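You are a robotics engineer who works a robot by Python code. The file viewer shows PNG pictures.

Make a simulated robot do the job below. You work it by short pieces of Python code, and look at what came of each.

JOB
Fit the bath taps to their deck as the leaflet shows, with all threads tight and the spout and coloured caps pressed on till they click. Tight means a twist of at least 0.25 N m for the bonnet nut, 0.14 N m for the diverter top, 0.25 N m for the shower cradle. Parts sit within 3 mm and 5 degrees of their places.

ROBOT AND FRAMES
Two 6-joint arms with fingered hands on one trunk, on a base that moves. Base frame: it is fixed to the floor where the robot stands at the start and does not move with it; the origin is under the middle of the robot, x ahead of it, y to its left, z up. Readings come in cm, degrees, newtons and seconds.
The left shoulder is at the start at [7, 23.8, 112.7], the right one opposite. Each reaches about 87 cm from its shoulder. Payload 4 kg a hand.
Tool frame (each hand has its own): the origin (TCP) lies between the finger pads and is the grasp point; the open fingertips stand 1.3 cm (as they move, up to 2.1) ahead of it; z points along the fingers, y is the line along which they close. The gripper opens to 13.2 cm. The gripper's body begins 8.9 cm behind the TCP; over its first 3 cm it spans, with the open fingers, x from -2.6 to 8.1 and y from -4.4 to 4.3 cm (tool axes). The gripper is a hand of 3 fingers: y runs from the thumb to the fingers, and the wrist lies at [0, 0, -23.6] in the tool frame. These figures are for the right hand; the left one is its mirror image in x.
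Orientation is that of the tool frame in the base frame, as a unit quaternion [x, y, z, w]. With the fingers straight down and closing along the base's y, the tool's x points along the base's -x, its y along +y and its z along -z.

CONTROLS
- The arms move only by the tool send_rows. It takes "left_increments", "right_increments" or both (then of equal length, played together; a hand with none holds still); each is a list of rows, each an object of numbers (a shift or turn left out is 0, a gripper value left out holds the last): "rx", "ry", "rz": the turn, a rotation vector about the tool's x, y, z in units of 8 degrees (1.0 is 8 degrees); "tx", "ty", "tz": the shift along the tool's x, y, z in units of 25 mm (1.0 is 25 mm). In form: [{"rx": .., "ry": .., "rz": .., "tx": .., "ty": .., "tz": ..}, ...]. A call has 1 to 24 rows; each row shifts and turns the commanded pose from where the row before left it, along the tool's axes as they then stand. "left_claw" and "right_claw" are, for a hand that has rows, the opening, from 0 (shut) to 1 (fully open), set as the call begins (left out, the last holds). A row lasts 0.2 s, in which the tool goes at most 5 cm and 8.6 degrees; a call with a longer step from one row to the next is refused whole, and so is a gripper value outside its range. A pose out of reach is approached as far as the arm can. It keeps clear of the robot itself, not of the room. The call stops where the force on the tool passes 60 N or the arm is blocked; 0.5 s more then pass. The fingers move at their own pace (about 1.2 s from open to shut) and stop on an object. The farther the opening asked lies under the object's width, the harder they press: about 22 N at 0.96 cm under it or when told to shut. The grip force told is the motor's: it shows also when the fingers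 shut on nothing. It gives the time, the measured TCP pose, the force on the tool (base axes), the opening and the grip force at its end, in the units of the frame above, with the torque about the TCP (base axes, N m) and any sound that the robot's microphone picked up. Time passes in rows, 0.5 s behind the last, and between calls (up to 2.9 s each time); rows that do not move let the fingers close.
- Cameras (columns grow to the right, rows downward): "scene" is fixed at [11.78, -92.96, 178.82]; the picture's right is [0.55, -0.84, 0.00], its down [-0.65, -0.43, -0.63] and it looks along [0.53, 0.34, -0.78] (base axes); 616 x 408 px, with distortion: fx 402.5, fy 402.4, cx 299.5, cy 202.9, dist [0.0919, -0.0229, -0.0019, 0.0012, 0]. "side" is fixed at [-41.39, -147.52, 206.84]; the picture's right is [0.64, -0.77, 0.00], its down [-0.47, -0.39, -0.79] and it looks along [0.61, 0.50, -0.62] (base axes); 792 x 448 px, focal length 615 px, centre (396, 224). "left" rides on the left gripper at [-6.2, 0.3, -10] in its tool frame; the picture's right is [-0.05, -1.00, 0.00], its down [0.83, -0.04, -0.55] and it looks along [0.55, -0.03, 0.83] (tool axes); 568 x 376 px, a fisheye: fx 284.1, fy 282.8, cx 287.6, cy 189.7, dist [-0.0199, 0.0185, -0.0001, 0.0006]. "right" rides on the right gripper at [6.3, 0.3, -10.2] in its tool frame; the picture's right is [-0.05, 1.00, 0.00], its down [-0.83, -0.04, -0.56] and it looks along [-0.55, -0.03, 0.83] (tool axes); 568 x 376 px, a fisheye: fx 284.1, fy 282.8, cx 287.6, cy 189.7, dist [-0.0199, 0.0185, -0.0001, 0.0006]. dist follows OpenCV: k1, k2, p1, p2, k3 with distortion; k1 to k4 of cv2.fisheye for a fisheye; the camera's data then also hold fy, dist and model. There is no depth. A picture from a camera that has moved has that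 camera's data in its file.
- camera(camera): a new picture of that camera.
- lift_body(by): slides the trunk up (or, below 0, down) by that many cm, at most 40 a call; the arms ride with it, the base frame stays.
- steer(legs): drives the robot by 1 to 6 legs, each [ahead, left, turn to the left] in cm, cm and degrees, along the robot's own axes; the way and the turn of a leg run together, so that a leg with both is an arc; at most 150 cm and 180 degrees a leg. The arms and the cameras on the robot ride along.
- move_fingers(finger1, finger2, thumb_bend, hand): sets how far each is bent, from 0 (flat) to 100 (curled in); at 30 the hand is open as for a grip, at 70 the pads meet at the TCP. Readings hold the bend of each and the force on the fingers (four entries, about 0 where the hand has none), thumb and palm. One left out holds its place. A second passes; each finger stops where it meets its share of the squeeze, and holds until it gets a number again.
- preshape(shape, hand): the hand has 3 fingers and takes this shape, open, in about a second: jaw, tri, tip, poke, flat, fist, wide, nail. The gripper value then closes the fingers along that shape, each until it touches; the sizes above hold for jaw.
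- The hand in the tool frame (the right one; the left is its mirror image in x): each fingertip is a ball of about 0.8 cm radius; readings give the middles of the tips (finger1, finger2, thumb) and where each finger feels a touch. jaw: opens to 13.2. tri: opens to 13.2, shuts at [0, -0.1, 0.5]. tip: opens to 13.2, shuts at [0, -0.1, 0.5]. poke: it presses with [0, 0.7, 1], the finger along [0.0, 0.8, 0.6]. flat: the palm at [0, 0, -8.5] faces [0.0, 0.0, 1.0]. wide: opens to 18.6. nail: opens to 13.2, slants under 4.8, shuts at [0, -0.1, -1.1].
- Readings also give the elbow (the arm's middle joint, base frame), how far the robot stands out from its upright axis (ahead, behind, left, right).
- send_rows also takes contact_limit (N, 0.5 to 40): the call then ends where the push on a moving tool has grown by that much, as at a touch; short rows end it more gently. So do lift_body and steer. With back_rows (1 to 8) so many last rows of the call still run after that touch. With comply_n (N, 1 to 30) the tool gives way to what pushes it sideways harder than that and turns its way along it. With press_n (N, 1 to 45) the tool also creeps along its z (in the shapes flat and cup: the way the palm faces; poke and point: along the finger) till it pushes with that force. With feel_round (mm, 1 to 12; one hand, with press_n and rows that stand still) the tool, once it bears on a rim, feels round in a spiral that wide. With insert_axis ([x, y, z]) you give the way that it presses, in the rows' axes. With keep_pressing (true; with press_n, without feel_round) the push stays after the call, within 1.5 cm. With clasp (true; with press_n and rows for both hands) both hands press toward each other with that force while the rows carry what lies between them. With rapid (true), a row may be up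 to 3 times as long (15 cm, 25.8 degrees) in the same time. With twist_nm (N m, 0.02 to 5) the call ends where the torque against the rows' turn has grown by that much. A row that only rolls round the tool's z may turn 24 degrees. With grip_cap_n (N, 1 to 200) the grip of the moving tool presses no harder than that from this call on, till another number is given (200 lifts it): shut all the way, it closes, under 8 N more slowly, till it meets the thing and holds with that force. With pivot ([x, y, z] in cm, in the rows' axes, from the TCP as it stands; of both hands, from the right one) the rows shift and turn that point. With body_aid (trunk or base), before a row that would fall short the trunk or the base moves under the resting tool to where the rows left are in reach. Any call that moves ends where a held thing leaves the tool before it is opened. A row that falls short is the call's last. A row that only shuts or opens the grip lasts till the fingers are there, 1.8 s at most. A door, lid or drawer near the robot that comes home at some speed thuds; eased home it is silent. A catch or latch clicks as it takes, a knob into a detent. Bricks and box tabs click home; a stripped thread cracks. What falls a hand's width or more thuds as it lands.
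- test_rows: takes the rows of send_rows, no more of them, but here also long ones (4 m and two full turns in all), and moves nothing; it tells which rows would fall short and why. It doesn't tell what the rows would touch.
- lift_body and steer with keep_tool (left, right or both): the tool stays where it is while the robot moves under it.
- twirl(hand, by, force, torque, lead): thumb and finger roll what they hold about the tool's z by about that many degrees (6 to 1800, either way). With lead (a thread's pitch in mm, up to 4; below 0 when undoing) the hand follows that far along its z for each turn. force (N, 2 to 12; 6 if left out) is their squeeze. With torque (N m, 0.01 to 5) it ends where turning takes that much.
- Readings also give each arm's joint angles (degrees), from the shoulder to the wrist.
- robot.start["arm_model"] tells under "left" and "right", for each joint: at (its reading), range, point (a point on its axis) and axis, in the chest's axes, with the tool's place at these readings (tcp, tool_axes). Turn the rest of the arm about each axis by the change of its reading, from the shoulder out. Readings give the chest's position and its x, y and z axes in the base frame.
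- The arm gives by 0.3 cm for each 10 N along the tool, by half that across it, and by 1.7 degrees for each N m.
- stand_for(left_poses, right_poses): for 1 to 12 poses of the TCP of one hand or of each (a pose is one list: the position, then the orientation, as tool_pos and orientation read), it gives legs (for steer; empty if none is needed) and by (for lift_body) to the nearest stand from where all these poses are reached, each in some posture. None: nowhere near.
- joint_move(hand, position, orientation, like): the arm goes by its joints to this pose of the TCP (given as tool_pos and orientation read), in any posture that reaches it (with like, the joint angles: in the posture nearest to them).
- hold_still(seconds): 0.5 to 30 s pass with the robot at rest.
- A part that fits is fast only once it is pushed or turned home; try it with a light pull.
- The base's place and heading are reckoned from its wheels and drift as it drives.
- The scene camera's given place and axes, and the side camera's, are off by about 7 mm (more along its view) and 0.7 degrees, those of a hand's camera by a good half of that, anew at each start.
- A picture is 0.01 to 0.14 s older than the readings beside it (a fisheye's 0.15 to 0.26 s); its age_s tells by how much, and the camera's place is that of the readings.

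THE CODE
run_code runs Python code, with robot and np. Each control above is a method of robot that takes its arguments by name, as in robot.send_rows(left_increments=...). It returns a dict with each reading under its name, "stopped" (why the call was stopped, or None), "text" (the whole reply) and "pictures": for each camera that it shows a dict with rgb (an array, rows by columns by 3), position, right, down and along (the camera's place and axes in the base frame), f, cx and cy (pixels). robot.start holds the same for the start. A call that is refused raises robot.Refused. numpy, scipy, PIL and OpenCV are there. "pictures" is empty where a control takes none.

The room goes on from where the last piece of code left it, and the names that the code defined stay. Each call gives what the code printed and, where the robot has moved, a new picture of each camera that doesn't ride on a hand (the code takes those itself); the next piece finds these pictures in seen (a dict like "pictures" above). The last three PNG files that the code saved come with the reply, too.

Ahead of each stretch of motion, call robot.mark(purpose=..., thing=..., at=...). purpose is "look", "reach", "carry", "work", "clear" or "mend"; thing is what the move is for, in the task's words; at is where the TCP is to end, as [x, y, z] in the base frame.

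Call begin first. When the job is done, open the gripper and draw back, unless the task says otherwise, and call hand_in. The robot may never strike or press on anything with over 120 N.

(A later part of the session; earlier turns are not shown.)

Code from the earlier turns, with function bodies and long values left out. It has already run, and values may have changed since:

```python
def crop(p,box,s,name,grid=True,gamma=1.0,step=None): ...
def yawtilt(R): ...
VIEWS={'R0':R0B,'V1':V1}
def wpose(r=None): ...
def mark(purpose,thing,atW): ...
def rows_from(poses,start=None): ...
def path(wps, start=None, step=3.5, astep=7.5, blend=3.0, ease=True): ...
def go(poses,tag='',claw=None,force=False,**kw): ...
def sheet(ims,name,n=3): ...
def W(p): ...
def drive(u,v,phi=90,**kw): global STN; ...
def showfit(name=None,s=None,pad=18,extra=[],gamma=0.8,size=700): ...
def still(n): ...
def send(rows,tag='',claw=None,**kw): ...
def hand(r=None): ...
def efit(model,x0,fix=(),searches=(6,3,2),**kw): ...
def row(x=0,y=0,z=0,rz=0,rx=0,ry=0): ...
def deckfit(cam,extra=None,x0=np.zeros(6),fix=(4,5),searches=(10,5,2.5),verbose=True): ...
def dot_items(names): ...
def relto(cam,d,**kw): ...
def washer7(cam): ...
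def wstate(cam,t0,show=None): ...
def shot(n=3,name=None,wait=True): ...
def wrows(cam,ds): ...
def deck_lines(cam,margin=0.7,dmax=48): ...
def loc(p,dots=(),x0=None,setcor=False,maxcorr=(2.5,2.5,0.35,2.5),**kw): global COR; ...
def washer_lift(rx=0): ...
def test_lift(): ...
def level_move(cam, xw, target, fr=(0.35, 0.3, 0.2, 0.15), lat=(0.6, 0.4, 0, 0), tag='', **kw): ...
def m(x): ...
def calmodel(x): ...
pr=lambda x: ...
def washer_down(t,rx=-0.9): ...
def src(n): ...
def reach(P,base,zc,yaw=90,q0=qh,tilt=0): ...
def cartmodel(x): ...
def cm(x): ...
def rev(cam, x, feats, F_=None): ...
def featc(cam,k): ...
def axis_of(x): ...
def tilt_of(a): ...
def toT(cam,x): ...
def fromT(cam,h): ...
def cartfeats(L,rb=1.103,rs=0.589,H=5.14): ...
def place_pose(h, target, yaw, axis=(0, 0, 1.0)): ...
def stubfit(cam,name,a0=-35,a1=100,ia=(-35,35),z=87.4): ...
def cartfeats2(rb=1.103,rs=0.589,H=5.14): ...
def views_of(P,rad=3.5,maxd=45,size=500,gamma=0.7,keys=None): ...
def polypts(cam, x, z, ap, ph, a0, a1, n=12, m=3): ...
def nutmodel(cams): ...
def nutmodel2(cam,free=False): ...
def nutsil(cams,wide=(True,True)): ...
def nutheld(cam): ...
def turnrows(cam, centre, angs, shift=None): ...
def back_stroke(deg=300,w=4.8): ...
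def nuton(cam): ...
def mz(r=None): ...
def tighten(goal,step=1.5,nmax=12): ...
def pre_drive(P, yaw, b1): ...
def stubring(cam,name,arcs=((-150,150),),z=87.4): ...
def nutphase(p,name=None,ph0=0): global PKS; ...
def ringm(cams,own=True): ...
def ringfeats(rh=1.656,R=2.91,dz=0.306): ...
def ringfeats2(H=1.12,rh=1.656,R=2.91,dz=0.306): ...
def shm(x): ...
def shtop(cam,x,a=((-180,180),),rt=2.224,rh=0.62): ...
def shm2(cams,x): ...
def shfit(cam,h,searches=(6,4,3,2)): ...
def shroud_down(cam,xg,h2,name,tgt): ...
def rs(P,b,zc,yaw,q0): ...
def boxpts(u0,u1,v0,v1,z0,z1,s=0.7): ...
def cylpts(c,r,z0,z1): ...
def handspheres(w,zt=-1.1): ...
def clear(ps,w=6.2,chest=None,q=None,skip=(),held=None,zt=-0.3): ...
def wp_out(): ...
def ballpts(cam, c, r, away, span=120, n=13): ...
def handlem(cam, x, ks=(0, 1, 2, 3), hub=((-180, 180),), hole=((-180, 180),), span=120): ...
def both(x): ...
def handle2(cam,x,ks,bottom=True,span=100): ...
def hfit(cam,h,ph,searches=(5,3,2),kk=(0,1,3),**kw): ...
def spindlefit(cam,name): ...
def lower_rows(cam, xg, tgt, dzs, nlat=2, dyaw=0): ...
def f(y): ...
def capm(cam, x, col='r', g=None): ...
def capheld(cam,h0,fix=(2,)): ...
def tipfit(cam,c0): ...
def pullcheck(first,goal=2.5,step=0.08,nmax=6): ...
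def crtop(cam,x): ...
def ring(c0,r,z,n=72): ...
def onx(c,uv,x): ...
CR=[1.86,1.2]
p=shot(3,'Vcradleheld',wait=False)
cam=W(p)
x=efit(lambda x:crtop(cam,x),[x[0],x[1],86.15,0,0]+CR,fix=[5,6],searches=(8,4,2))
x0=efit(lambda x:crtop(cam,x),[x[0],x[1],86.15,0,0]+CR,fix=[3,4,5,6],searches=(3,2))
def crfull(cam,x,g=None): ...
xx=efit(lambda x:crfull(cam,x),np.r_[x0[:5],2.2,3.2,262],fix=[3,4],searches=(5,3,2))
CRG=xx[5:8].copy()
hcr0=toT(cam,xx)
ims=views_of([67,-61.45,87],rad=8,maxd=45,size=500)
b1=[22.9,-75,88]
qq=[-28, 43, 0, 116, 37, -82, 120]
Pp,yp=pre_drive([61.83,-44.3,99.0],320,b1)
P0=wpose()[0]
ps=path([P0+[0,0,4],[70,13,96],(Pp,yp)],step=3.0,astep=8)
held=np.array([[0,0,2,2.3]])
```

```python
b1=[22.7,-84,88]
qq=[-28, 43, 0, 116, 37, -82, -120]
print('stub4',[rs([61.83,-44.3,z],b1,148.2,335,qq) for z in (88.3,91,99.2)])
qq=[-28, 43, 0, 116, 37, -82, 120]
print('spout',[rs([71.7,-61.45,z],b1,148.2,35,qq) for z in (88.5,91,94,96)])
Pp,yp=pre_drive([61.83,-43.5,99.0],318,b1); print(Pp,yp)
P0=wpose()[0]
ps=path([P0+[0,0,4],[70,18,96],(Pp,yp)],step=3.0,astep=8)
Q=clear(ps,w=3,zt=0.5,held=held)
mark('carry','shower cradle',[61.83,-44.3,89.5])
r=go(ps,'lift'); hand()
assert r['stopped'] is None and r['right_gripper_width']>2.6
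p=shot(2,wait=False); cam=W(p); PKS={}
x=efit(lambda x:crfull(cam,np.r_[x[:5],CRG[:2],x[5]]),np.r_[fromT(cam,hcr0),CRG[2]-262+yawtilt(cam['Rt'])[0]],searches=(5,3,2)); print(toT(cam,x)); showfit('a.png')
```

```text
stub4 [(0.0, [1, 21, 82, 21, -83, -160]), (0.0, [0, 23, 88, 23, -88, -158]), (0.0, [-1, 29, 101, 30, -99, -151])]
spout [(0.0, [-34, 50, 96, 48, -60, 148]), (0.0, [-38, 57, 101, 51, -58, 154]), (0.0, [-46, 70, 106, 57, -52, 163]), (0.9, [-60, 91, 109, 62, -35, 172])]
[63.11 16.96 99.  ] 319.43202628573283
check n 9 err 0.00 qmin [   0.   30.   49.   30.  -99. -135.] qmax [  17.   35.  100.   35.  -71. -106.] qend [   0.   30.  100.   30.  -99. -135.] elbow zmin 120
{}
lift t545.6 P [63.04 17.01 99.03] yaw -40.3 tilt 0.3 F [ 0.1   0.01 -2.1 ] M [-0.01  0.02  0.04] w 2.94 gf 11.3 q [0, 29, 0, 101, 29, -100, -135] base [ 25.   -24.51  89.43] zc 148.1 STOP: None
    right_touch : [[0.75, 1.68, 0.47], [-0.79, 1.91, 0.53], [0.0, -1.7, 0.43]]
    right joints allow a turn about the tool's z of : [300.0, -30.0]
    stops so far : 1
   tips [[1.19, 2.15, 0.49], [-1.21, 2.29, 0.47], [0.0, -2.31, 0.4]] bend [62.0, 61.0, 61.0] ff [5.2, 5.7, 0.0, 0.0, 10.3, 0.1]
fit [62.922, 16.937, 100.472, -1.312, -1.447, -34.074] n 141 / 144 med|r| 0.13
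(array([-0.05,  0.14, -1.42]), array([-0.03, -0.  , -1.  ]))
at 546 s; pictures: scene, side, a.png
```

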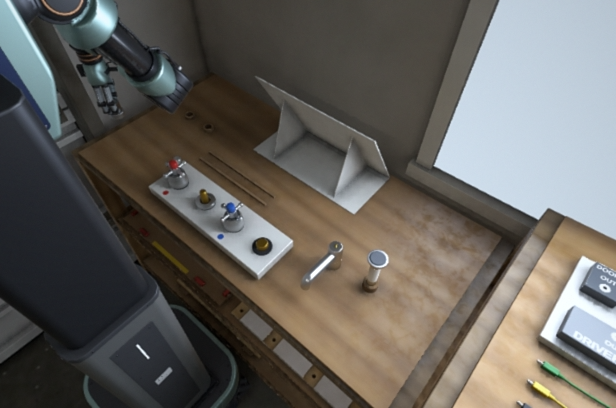

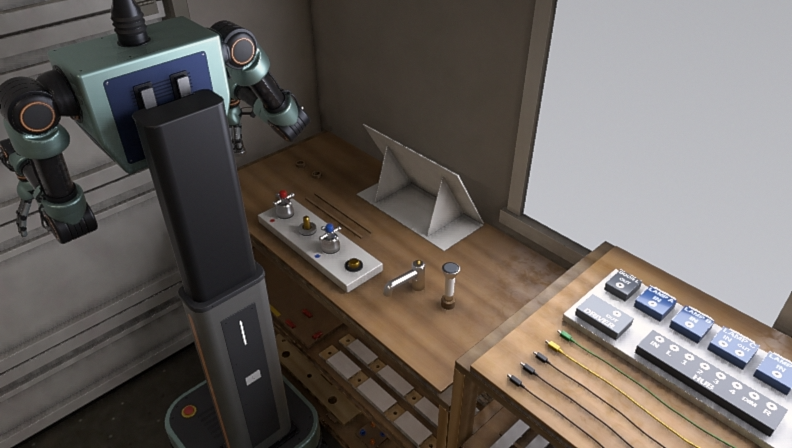

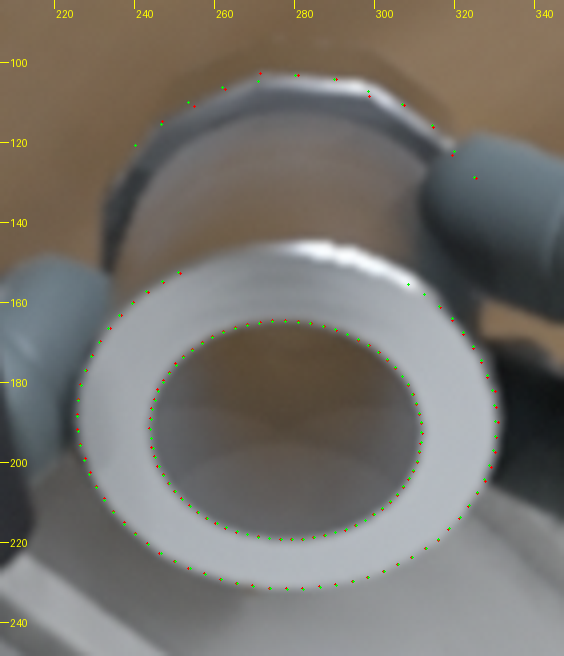

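```python
r=drive(*b1); hand()
p=shot(4,'Vcrhigh'); crop(p,(0,0,568,376),2,'b.png',gamma=0.8)
try:
    cam=loc(p,(),setcor=True); showfit('a.png')
except Exception as e: print(e)
```

```text
drive t549.6 P [ 61.81 -42.97  99.23] yaw -41.3 tilt 0.2 F [ 0.01  0.71 -2.4 ] M [0.03 0.   0.  ] w 2.94 gf 11.8 q [0, 29, 0, 101, 29, -100, -135] base [ 22.61 -83.87  88.73] zc 148.3 STOP: None
    right_touch : [[0.79, 1.68, 0.51], [-0.8, 1.87, 0.56], [-0.04, -1.65, 0.37]]
    stops so far : 1
   tips [[1.19, 2.15, 0.49], [-1.21, 2.29, 0.47], [0.0, -2.31, 0.4]] bend [62.0, 61.0, 61.0] ff [5.2, 5.6, 0.0, 0.0, 10.3, 0.0]
fit [0.105, 0.0, -0.047, 0.119, 0.0, 0.0] n 154 / 154 med|r| 0.10
   TCP true [ 61.94 -43.06  99.12] corr [ 0.11  0.   -0.05  0.12]
at 550 s; pictures: scene, side, b.png, a.png
```

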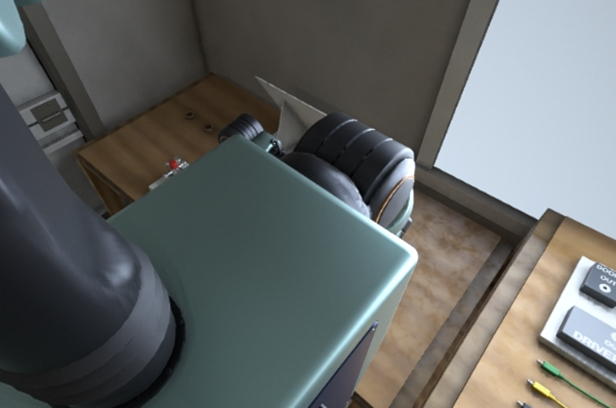

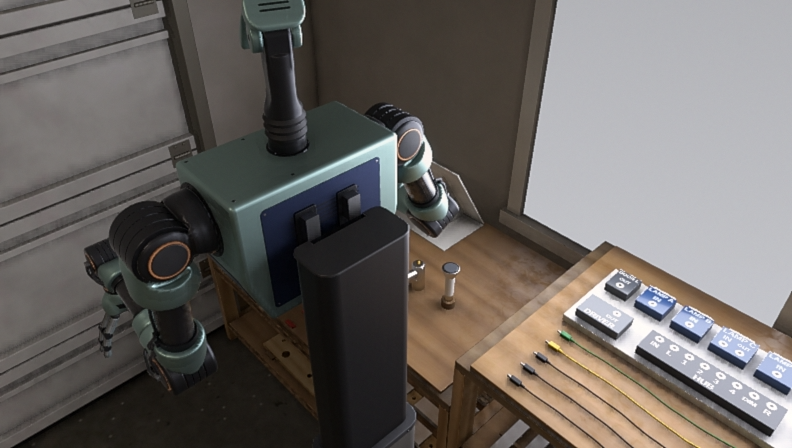

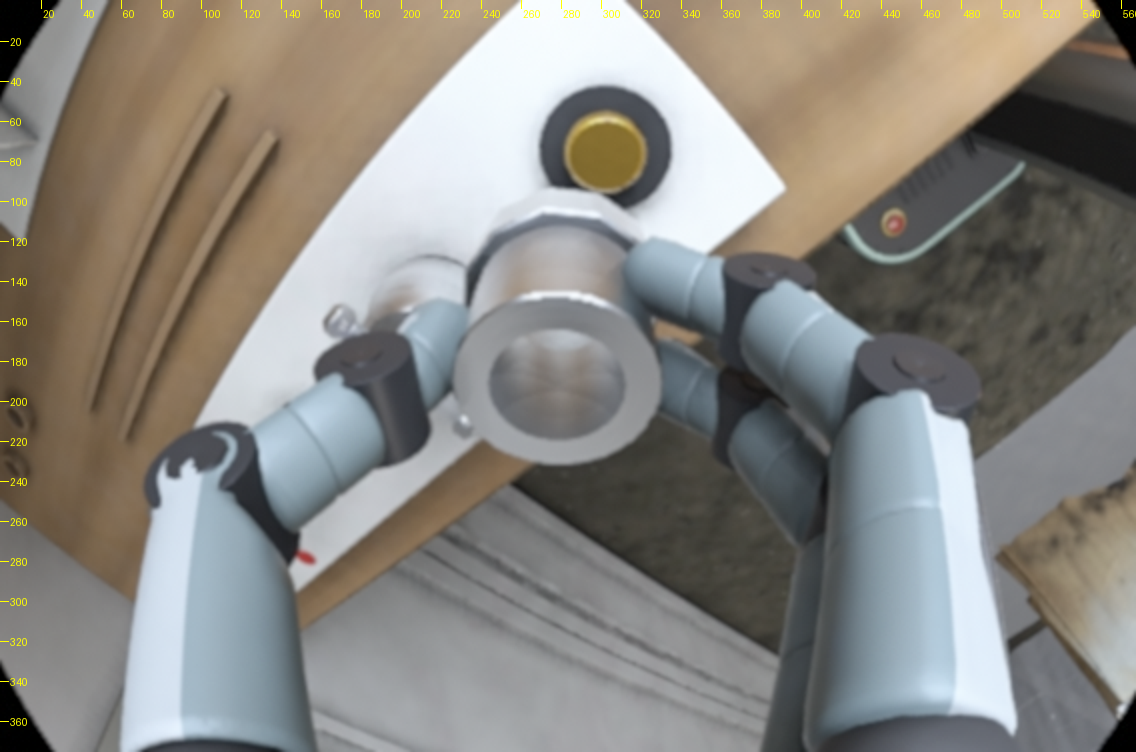

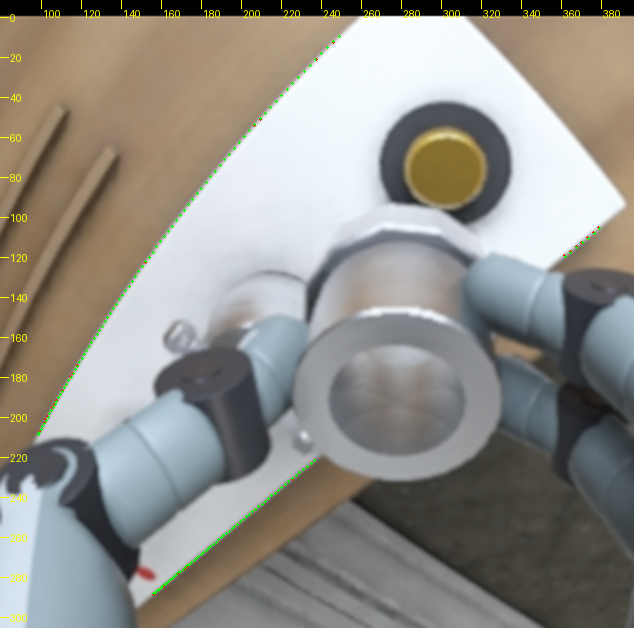

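```python
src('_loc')
xs=efit(lambda s:rev(cam,s,[('a',0,s[5],-180,180,'rb',-1)]),[61.83,-44.31,86.38,0,0,1.45],fix=[2,3,4],searches=(5,3,2)); ims=showfit(size=500)
xw=efit(lambda s:rev(cam,s,[('a',0,s[5],-120,120)]),[61.83,-44.31,84.85,0,0,2.7],fix=[2,3,4],searches=(5,3,2)); ims+=showfit(size=500)
def crheld(cam,h,ph_rel=-8.0,free=True):
    global PKS
    PKS={}
    x0=np.r_[fromT(cam,h),yawtilt(cam['Rt'])[0]+ph_rel]
    return efit(lambda x:crfull(cam,np.r_[x[:5],CRG[:2],x[5]]),x0,searches=(3,2,1.5))
xg=crheld(cam,(np.array([-0.05,0.14,-1.42]),np.array([-0.03,0,-1.]))); print(toT(cam,xg),xg[5]-yawtilt(cam['Rt'])[0]); ims+=showfit(size=500); sheet(ims,'a.png',3)
```

```text
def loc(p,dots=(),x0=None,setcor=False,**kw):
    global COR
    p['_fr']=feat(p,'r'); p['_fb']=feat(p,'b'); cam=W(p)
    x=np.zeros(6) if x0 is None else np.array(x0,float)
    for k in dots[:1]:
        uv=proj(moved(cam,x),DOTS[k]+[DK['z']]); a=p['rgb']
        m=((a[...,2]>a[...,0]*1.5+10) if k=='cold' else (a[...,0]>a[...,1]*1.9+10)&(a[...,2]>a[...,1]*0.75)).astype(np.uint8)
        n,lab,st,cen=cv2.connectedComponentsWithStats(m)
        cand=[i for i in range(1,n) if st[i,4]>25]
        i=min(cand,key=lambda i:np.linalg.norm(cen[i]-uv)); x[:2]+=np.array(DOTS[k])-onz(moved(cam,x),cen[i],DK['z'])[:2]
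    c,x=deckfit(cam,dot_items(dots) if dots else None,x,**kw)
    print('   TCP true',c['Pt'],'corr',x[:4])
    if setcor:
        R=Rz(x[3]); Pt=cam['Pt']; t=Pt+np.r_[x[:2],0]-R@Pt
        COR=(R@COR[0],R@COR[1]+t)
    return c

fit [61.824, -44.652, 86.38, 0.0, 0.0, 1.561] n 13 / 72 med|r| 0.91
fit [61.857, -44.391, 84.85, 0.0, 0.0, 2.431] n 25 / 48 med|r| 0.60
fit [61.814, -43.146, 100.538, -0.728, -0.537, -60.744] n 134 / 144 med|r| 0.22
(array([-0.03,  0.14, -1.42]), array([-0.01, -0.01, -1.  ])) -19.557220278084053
at 550 s; pictures: a.png
```

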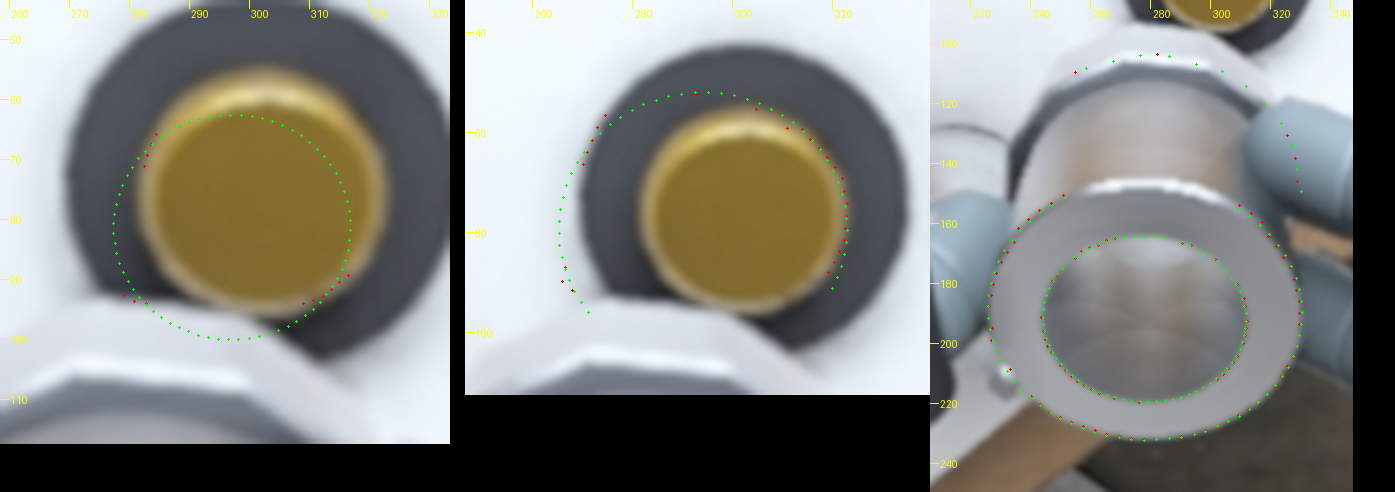

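```python
cam=loc(p,(),x0=[0.1,0.85,0,0,0,0],setcor=True); ims=showfit(size=500)
xs=efit(lambda s:rev(cam,s,[('a',0,s[5],40,320,'rb',-1)]),[61.83,-44.31,86.3,0,0,1.57],fix=[2,3,4],searches=(5,3,2)); ims+=showfit(size=500)
xw=efit(lambda s:rev(cam,s,[('a',0,s[5],-120,120)]),[61.83,-44.31,84.85,0,0,2.7],fix=[2,3,4],searches=(5,3,2)); ims+=showfit(size=500)
sheet(ims,'a.png',3)
sheet([crop(VIEWS[k],(215,85,345,240),5,None,gamma=0.8) for k in ('Vcradleheld','Vcrhigh')],'b.png',2)
```

```text
fit [0.1, 0.906, -0.036, 0.099, 0.0, 0.0] n 183 / 183 med|r| 0.10
   TCP true [ 61.93 -42.16  99.13] corr [ 0.1   0.91 -0.04  0.1 ]
fit [61.867, -44.343, 86.3, 0.0, 0.0, 1.607] n 56 / 56 med|r| 0.09
fit [61.724, -44.317, 84.85, 0.0, 0.0, 2.782] n 47 / 48 med|r| 0.10
at 550 s; pictures: a.png, b.png
```

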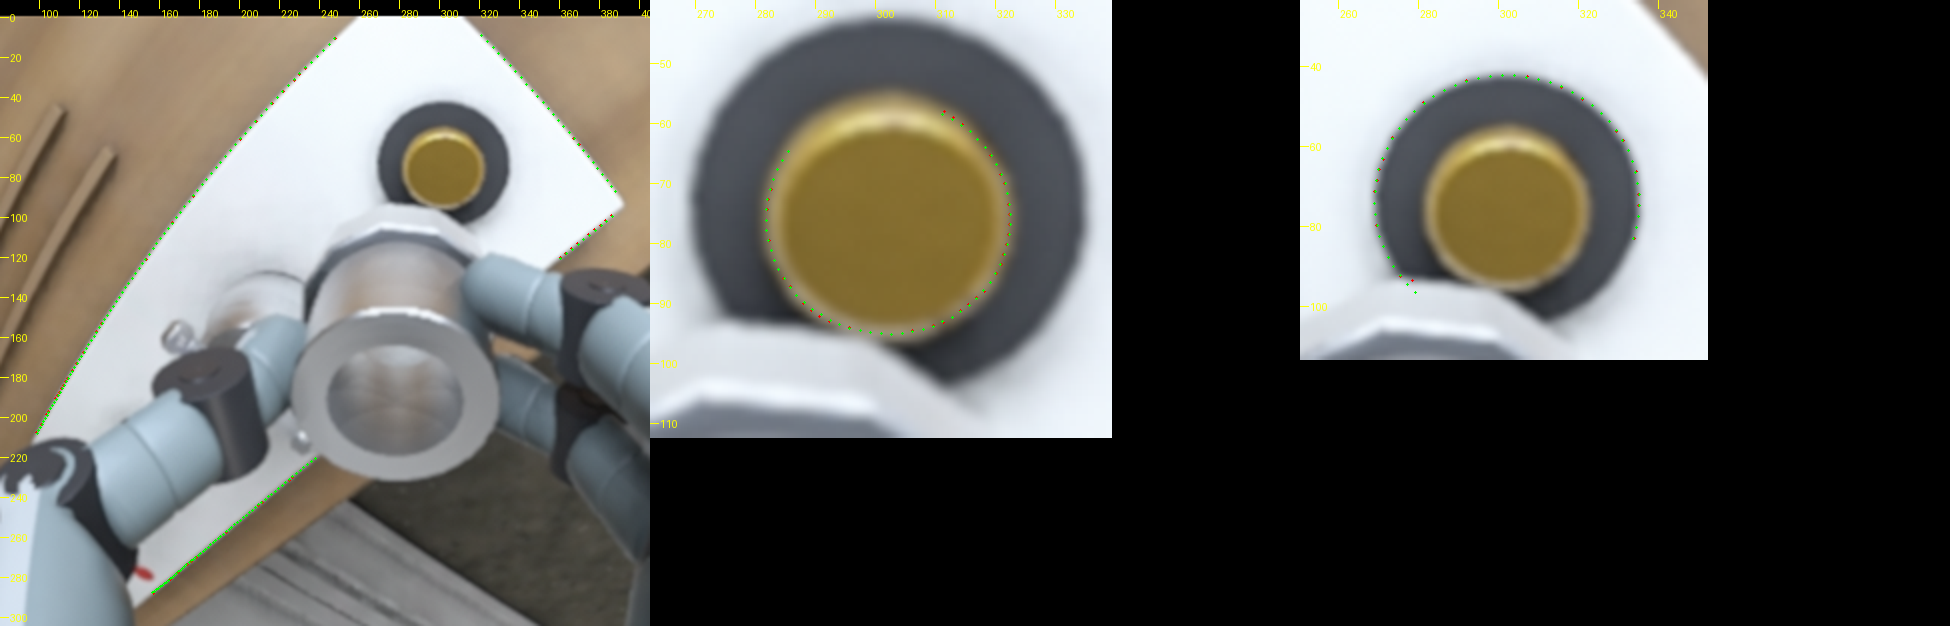

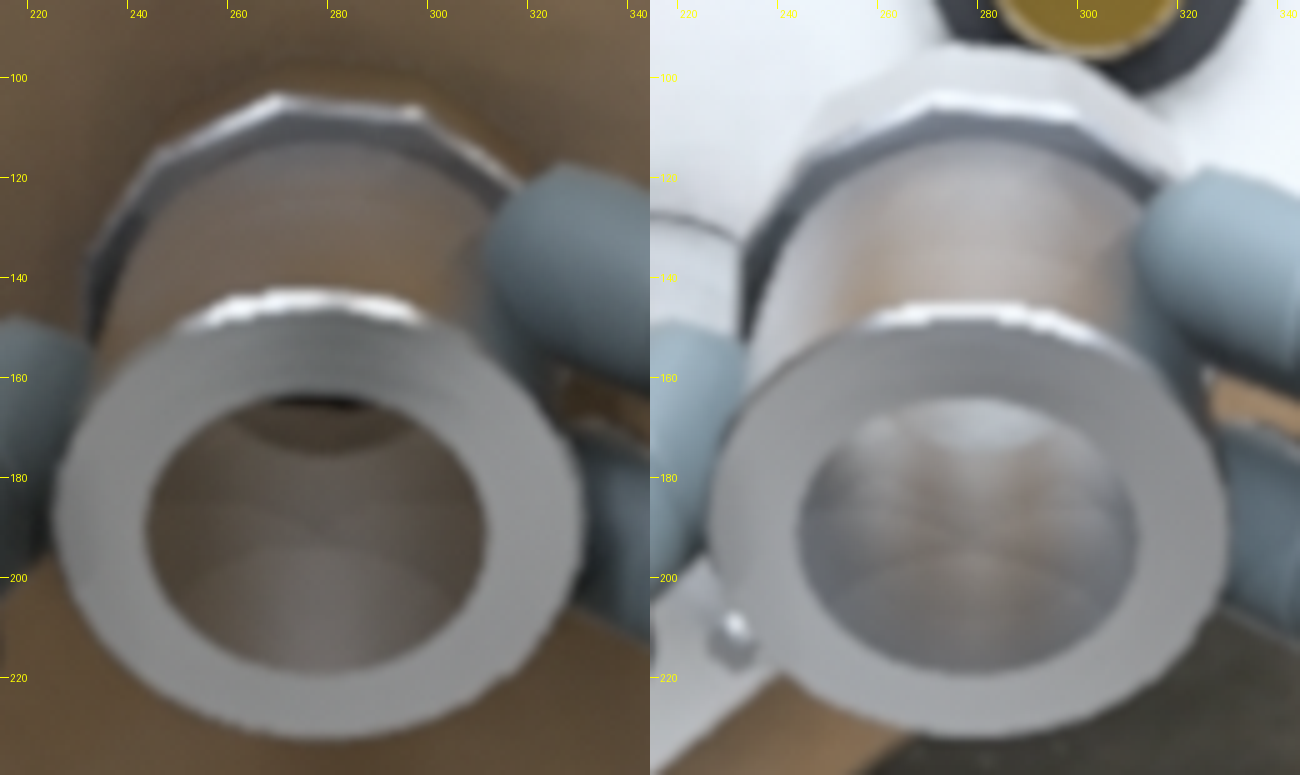

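```python
ax=np.array([-0.015,-0.005,-1.]); ax/=np.linalg.norm(ax)
hb=(np.array([-0.04,0.14,-1.42])-4.9*ax,ax); print(hb)
ST4=np.array([61.85,-44.33])
Pt,Rt=place_pose(hb,[ST4[0],ST4[1],87.05],338)
ps=path([Pt+[0,0,5],(Pt,Rt)],start=(cam['Pt'],cam['Rt']),step=1.8,blend=2)
Q=clear(ps,w=3,zt=0.5,held=held)
r=send(rows_from(ps,(cam['Pt'],cam['Rt'])),'hover'); hand()
p=shot(4,'Vcrhover'); crop(p,(0,0,568,376),2,'b.png',gamma=0.8)
cam=loc(p,()); ims=showfit(size=600)
xw2=efit(lambda s:rev(cam,s,[('a',0,xw[5],-60,60)]),xw[:5],fix=[2,3,4],searches=(4,3,2)); ims+=showfit(size=500)
xg=efit(lambda x:rev(cam,x,[('a',0,CR[0],30,330),('a',0,CR[1],-180,180)]),fromT(cam,(hb[0]+4.9*ax,ax)),searches=(3,2)); print(toT(cam,xg)); print('bottom',fromT(cam,hb))
sheet(ims,'a.png',2)
```

```text
(array([0.03, 0.16, 3.48]), array([-0.01, -0.  , -1.  ]))
check n 7 err 0.00 qmin [  -4.   25.   90.   26.  -98. -159.] qmax [  -1.   29.  100.   29.  -85. -137.] qend [  -4.   25.   90.   26.  -85. -159.] elbow zmin 119
{'cold': (2.0, 6, [0.0, -4.0, -1.0]), 'deck': (1.8, 6, [0.0, 0.0, 2.0])}
hover t551.9 P [ 61.95 -44.07  90.6 ] yaw -22.1 tilt 0.9 F [-0.37 -0.25 -2.7 ] M [-0.05 -0.01  0.02] w 2.94 gf 12.4 q [-4, 25, 0, 90, 26, -86, -159] base [ 22.78 -83.03  88.93] zc 148.3 STOP: None
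    right_touch : [[0.77, 1.68, 0.48], [-0.79, 1.88, 0.5], [-0.05, -1.67, 0.34]]
    right joints allow a turn about the tool's z of : [330.0, -10.0]
    stops so far : 1
   tips [[1.19, 2.15, 0.49], [-1.21, 2.29, 0.47], [0.0, -2.31, 0.4]] bend [62.0, 61.0, 61.0] ff [5.5, 5.7, 0.0, 0.0, 10.3, 0.1]
fit [-0.048, -0.093, 0.044, 0.066, 0.0, 0.0] n 144 / 144 med|r| 0.09
   TCP true [ 61.98 -44.39  90.62] corr [-0.05 -0.09  0.04  0.07]
fit [61.788, -44.365, 84.85, 0.0, 0.0] n 24 / 24 med|r| 0.20
fit [61.917, -44.517, 92.059, -0.45, -0.933] n 128 / 132 med|r| 0.31
(array([-0.03,  0.14, -1.44]), array([-0.03, -0.  , -1.  ]))
bottom [ 61.91 -44.53  87.14  -0.15   0.01]
at 552 s; pictures: scene, side, b.png, a.png
```

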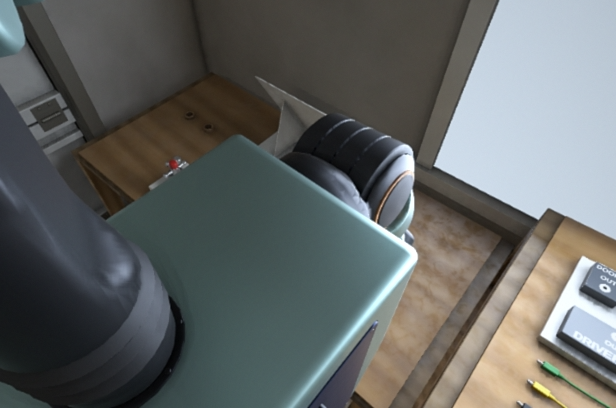

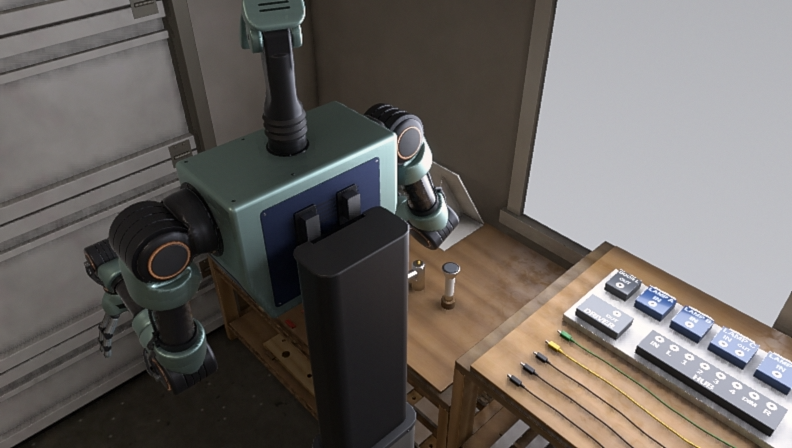

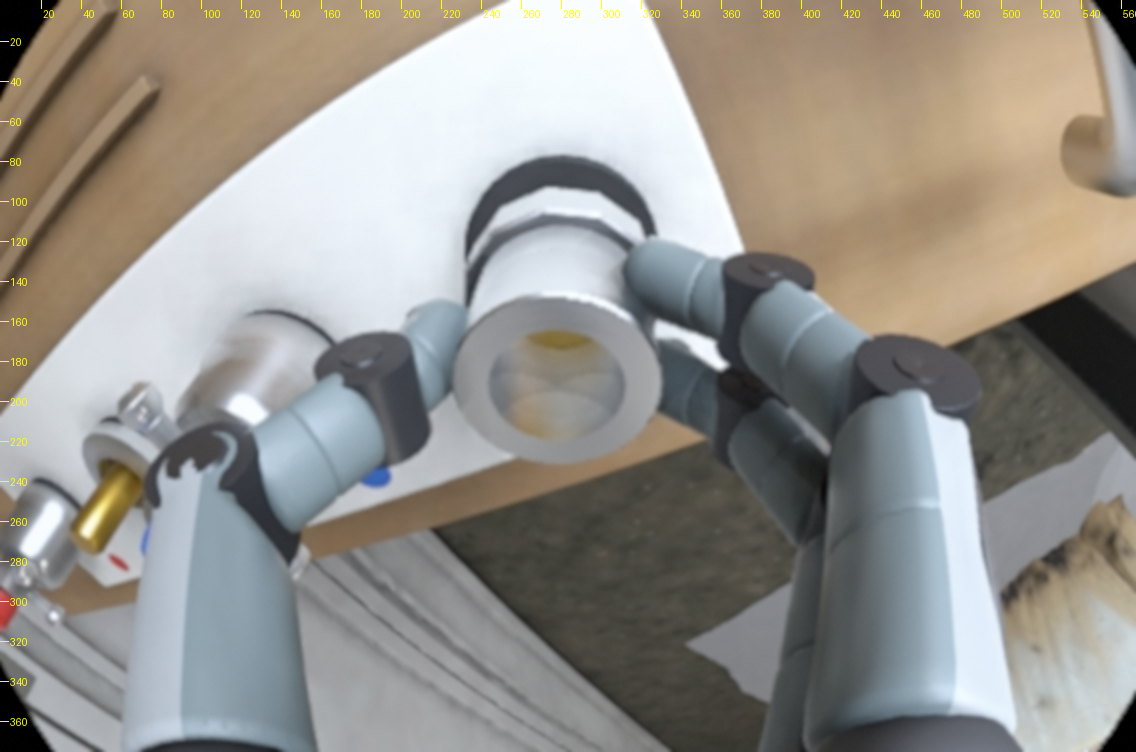

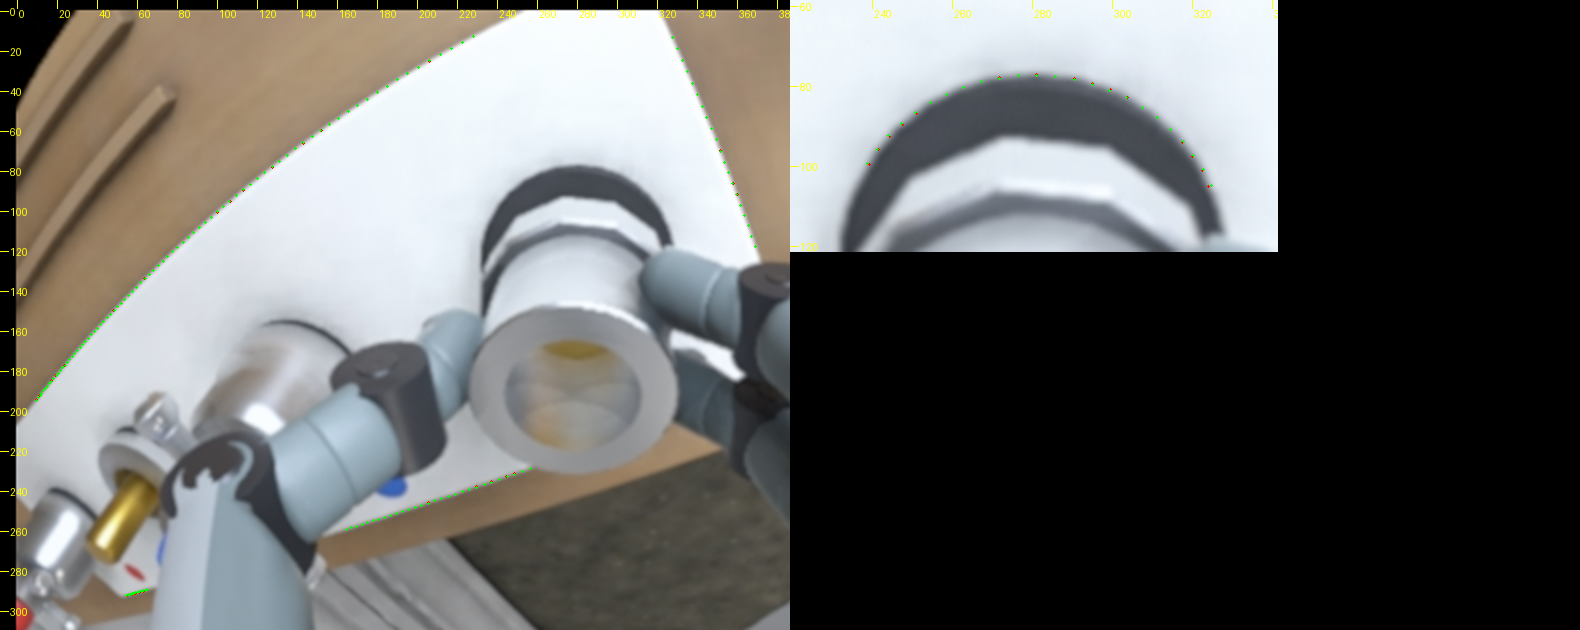

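```python
PKS={}
def crb(cam,x):
    return rev(cam,x,[('a',0,CR[0],60,300),('a',0,CR[1],-180,180)])+[(cam,cam['rgb'],polypts(cam,x,-x[7],x[6],x[5],-50,50,m=5),0)]
x1=efit(lambda x:crb(cam,x),np.r_[xg[:5],-22-8,2.2,4.9],fix=[7],searches=(4,3,2)); print(toT(cam,x1)); showfit('a.png')
xbot=np.r_[x1[:3]-4.9*axis_of(x1),x1[3:5]]; print(xbot)
PKS={}
x2=efit(lambda x:crb(cam,x),np.r_[x1[:5],x1[5],2.2,4.9],fix=[6,7],searches=(3,2)); print(toT(cam,x2),x2[:3]-4.9*axis_of(x2))
```

```text
fit [61.912, -44.516, 92.053, -0.472, -0.919, -31.487, 2.206, 4.9] n 132 / 135 med|r| 0.28
(array([-0.04,  0.14, -1.44]), array([-0.03, -0.  , -1.  ]))
[ 61.99 -44.56  87.15  -0.47  -0.92]
fit [61.914, -44.518, 92.056, -0.501, -0.977, -31.692, 2.2, 4.9] n 132 / 135 med|r| 0.28
(array([-0.03,  0.14, -1.44]), array([-0.03, -0.  , -1.  ])) [ 62.   -44.56  87.16]
at 552 s; pictures: a.png
```

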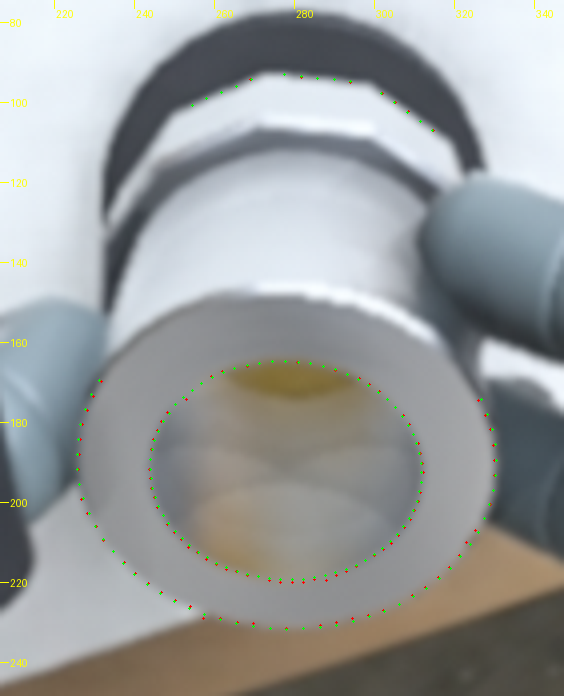

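```python
CRX=x2.copy(); hcr=toT(cam,x2); phrel=x2[5]-yawtilt(cam['Rt'])[0]
xb=np.r_[x2[:3]-4.9*axis_of(x2),x2[3]*0.8,x2[4]*0.8]
r=send(lower_rows(cam,xb,[61.87,-44.35],[0.15,0.2,0.25,0.25,0.25,0.25,0.25,0.25],nlat=2),'lower',contact_limit=3.5); hand()
def crfit(cam,h,ph,poly=True,**kw):
    global PKS
    PKS={}
    x0=np.r_[fromT(cam,h),ph,2.2,4.9]
    x=efit(lambda x:crb(cam,x),x0,fix=[6,7],searches=(4,3,2),**kw); print('   bottom',np.round(x[:3]-4.9*axis_of(x),2),'in tool',toT(cam,x)); return x
p=shot(3,wait=False); cam=loc(p,()); x=crfit(cam,hcr,yawtilt(cam['Rt'])[0]+phrel); showfit('a.png')
```

```text
lower t554.7 P [ 61.77 -44.14  89.05] yaw -22.1 tilt 1.5 F [ 0.4  -1.56 -2.1 ] M [ 0.01 -0.01  0.01] w 2.97 gf 12.4 q [-3, 24, 0, 87, 25, -83, -160] base [ 22.78 -83.03  88.93] zc 148.3 STOP: stopped in row 8 (right hand): the force on the tool changed by as much as was asked; the commanded pose now lies on the row's line, as far along as the tool got
    right_touch : [[0.75, 1.67, 0.47], [-0.82, 1.91, 0.45], [0.04, -1.59, 0.42]]
    right joints allow a turn about the tool's z of : [330.0, -10.0]
    stops so far : 1
    stopped in row 8 (right hand) : the force on the tool changed by as much as was asked; the commanded pose now lies on the row's line, as far along as the tool got
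   tips [[1.22, 2.16, 0.44], [-1.21, 2.29, 0.47], [0.0, -2.31, 0.4]] bend [62.0, 61.0, 61.0] ff [6.1, 6.3, 0.0, 0.0, 10.3, 0.1]
fit [0.109, -0.131, -0.008, 0.023, 0.0, 0.0] n 139 / 139 med|r| 0.10
   TCP true [ 61.91 -44.19  89.  ] corr [ 0.11 -0.13 -0.01  0.02]
fit [61.857, -44.368, 90.452, 0.031, -0.01, -31.483, 2.2, 4.9] n 133 / 135 med|r| 0.22
   bottom [ 61.86 -44.37  85.55] in tool (array([-0.02,  0.17, -1.46]), array([-0.03, -0.01, -1.  ]))
at 555 s; pictures: scene, side, a.png
```

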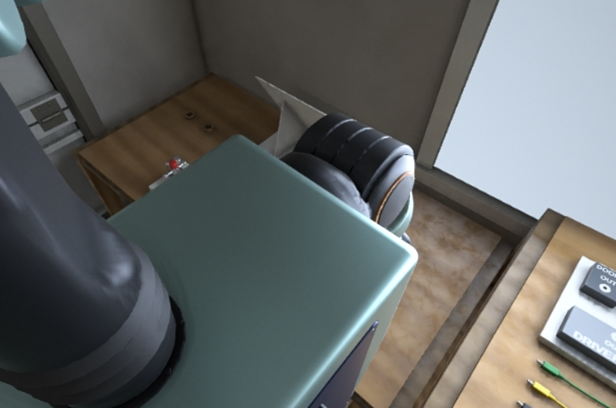

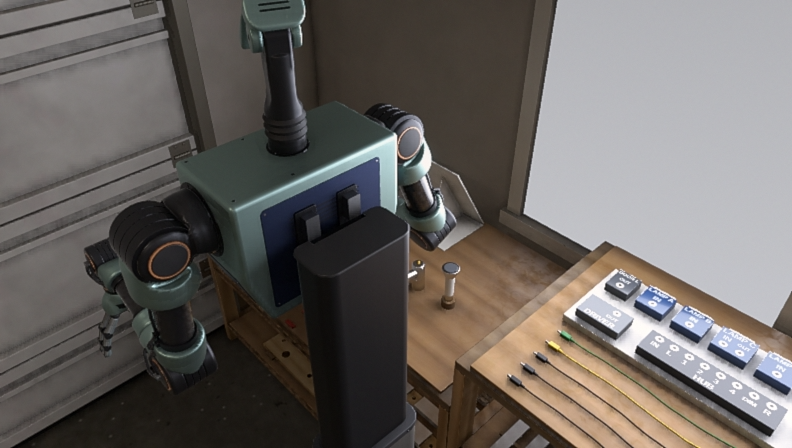

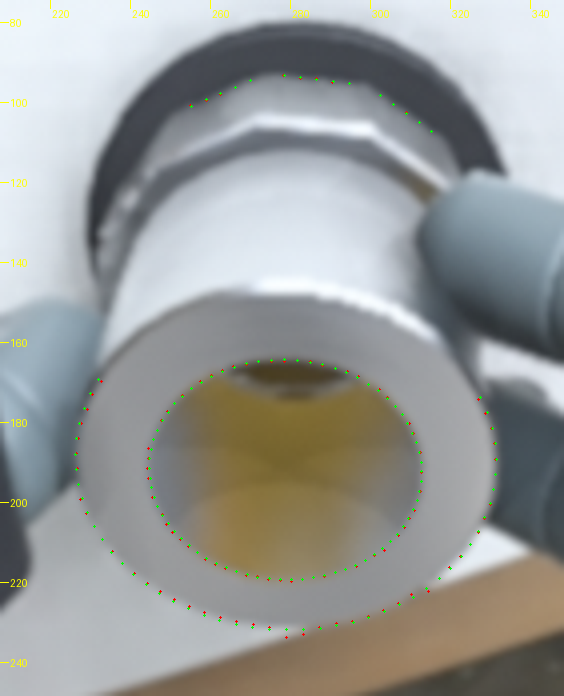

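```python
mark('work','shower cradle',[61.85,-44.33,88.3])
rows=turnrows(cam,x[:2],[4]+[8.4]*18)
r=send(rows,'screw 1a',press_n=3,twist_nm=0.15); hand()
p=shot(3,wait=False); cam=W(p); print(cam['Pt']); crop(p,(0,0,568,376),2,'b.png',gamma=0.8)
x=crfit(cam,toT(cam,x) if False else hcr,yawtilt(cam['Rt'])[0]+phrel); showfit('a.png')
```

```text
screw 1a t558.9 P [ 61.72 -44.35  89.02] yaw -177.2 tilt 1.2 F [-4.2  -0.24  0.8 ] M [0.01 0.   0.03] w 2.98 gf 11.5 q [-3, 22, 0, 88, 21, -84, -5] base [ 22.78 -83.03  88.93] zc 148.2 STOP: None
    right_touch : [[0.79, 1.67, 0.33], [-0.76, 1.75, 0.48], [0.01, -1.76, 0.41]]
    right joints allow a turn about the tool's z of : [170.0, -160.0]
    stops so far : 1
   tips [[1.22, 2.16, 0.44], [-1.21, 2.29, 0.47], [0.0, -2.31, 0.4]] bend [62.0, 61.0, 61.0] ff [7.0, 5.6, 0.0, 0.0, 11.1, 0.0]
[ 61.7  -44.38  88.96]
fit [61.669, -44.219, 90.409, -0.176, 0.234, -185.586, 2.2, 4.9] n 121 / 135 med|r| 0.21
   bottom [ 61.65 -44.23  85.51] in tool (array([-0.01,  0.15, -1.45]), array([-0.02,  0.  , -1.  ]))
at 559 s; pictures: scene, side, b.png, a.png
```

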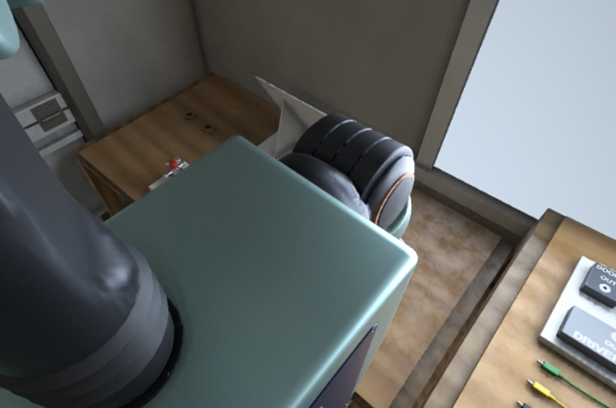

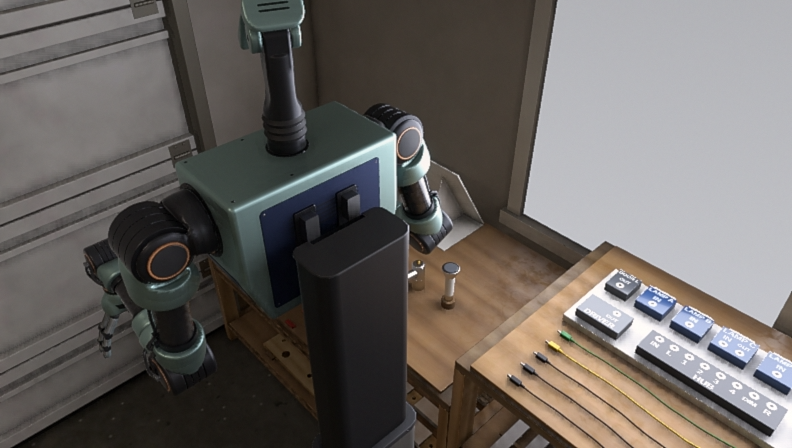

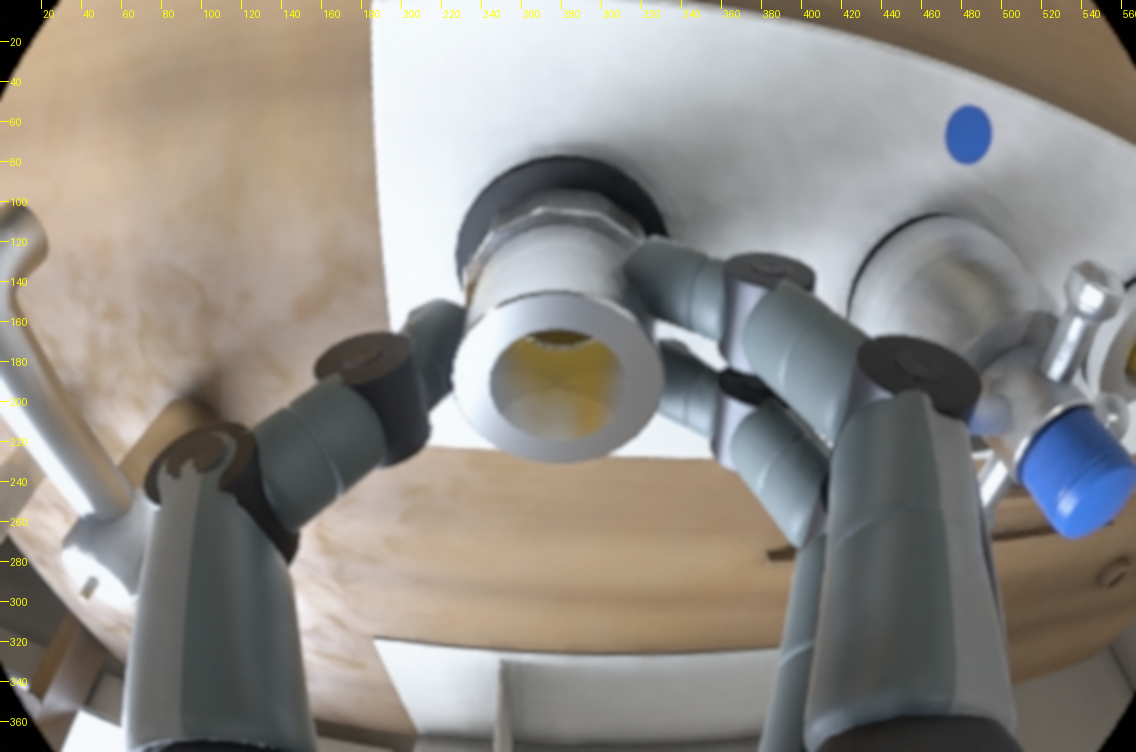

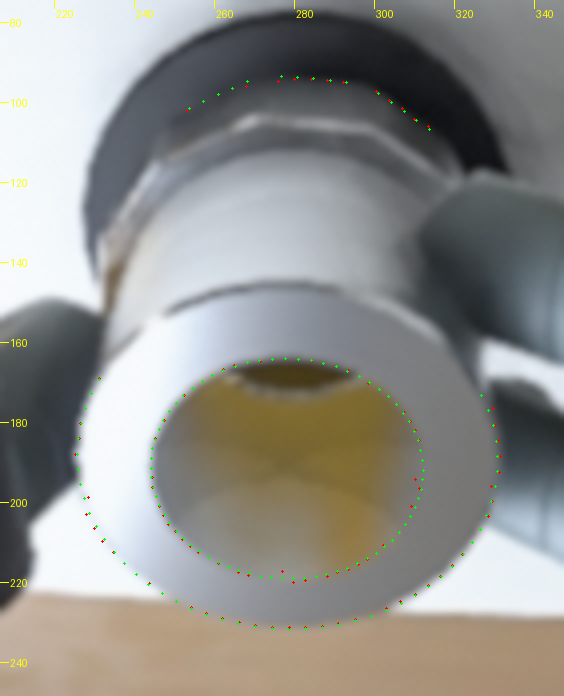

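```python
cam=loc(p,('cold',)); x=crfit(cam,hcr,yawtilt(cam['Rt'])[0]+phrel)
rows=turnrows(cam,x[:2],[4]+[8.4]*17,shift=[-0.06,0,0])
r=send(rows,'screw 1b',press_n=3,twist_nm=0.15); hand()
p=shot(3,wait=False); cam=W(p); print(cam['Pt']); crop(p,(0,0,568,376),2,'b.png',gamma=0.8)
cam=loc(p,()); x=crfit(cam,hcr,yawtilt(cam['Rt'])[0]+phrel); showfit('a.png')
```

```text
fit [0.235, -0.147, -0.094, 3.562, 0.0, 0.0] n 105 / 105 med|r| 0.28
   TCP true [ 61.93 -44.52  88.87] corr [ 0.23 -0.15 -0.09  3.56]
Traceback (most recent call last):
  File "code238", line 1, in <module>
    cam=loc(p,('cold',)); x=crfit(cam,hcr,yawtilt(cam['Rt'])[0]+phrel)
  File "code70", line 24, in loc
    if n<25 or np.any(np.abs(np.r_[d,dy])>maxcorr): raise RuntimeError('deck fit doubtful: n %d corr %s %.2f'%(n,d,dy))
                                                    ^^^^^^^^^^^^^^^^^^^^^^^^^^^^^^^^^^^^^^^^^^^^^^^^^^^^^^^^^^^^^^^^^^^
RuntimeError: deck fit doubtful: n 69 corr [ 0.23 -0.15 -0.09] 3.56
at 559 s; pictures: none, as the robot has not moved
```

```python
cam=W(p); x=crfit(cam,hcr,yawtilt(cam['Rt'])[0]+phrel)
rows=turnrows(cam,x[:2],[4]+[8.4]*17,shift=[-0.06,0,0])
r=send(rows,'screw 1b',press_n=3,twist_nm=0.15); hand()
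p=shot(3,wait=False); cam=W(p); print(cam['Pt']); crop(p,(0,0,568,376),2,'b.png',gamma=0.8)
try: cam=loc(p,())
except Exception as e: print(e)
x=crfit(cam,hcr,yawtilt(cam['Rt'])[0]+phrel); showfit('a.png')
```

```text
fit [61.669, -44.219, 90.409, -0.176, 0.234, -185.586, 2.2, 4.9] n 121 / 135 med|r| 0.21
   bottom [ 61.65 -44.23  85.51] in tool (array([-0.01,  0.15, -1.45]), array([-0.02,  0.  , -1.  ]))
screw 1b t562.9 P [ 61.53 -44.11  88.8 ] yaw 36.0 tilt 0.8 F [ 0.05  3.54 -1.3 ] M [0.01 0.02 0.04] w 2.99 gf 12.3 q [-2, 23, 0, 86, 24, -84, 141] base [ 22.78 -83.03  88.93] zc 148.2 STOP: None
    right_touch : [[0.82, 1.74, 0.41], [-0.79, 1.79, 0.56], [-0.05, -1.76, 0.45]]
    right joints allow a turn about the tool's z of : [30.0, -310.0]
    stops so far : 1
   tips [[1.22, 2.16, 0.44], [-1.21, 2.29, 0.47], [0.0, -2.31, 0.4]] bend [62.0, 61.0, 61.0] ff [6.1, 5.5, 0.0, 0.1, 11.7, 0.1]
[ 61.62 -44.16  88.79]
fit [0.1, -0.085, 0.09, 4.61, 0.0, 0.0] n 67 / 67 med|r| 0.09
   TCP true [ 61.72 -44.24  88.88] corr [ 0.1  -0.08  0.09  4.61]
deck fit doubtful: n 67 corr [ 0.1  -0.08  0.09] 4.61
fit [61.755, -44.255, 90.297, 0.065, 0.12, 27.287, 2.2, 4.9] n 130 / 135 med|r| 0.21
   bottom [ 61.74 -44.25  85.4 ] in tool (array([ 0.03,  0.15, -1.51]), array([-0.01,  0.  , -1.  ]))
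at 563 s; pictures: scene, side, b.png, a.png
```

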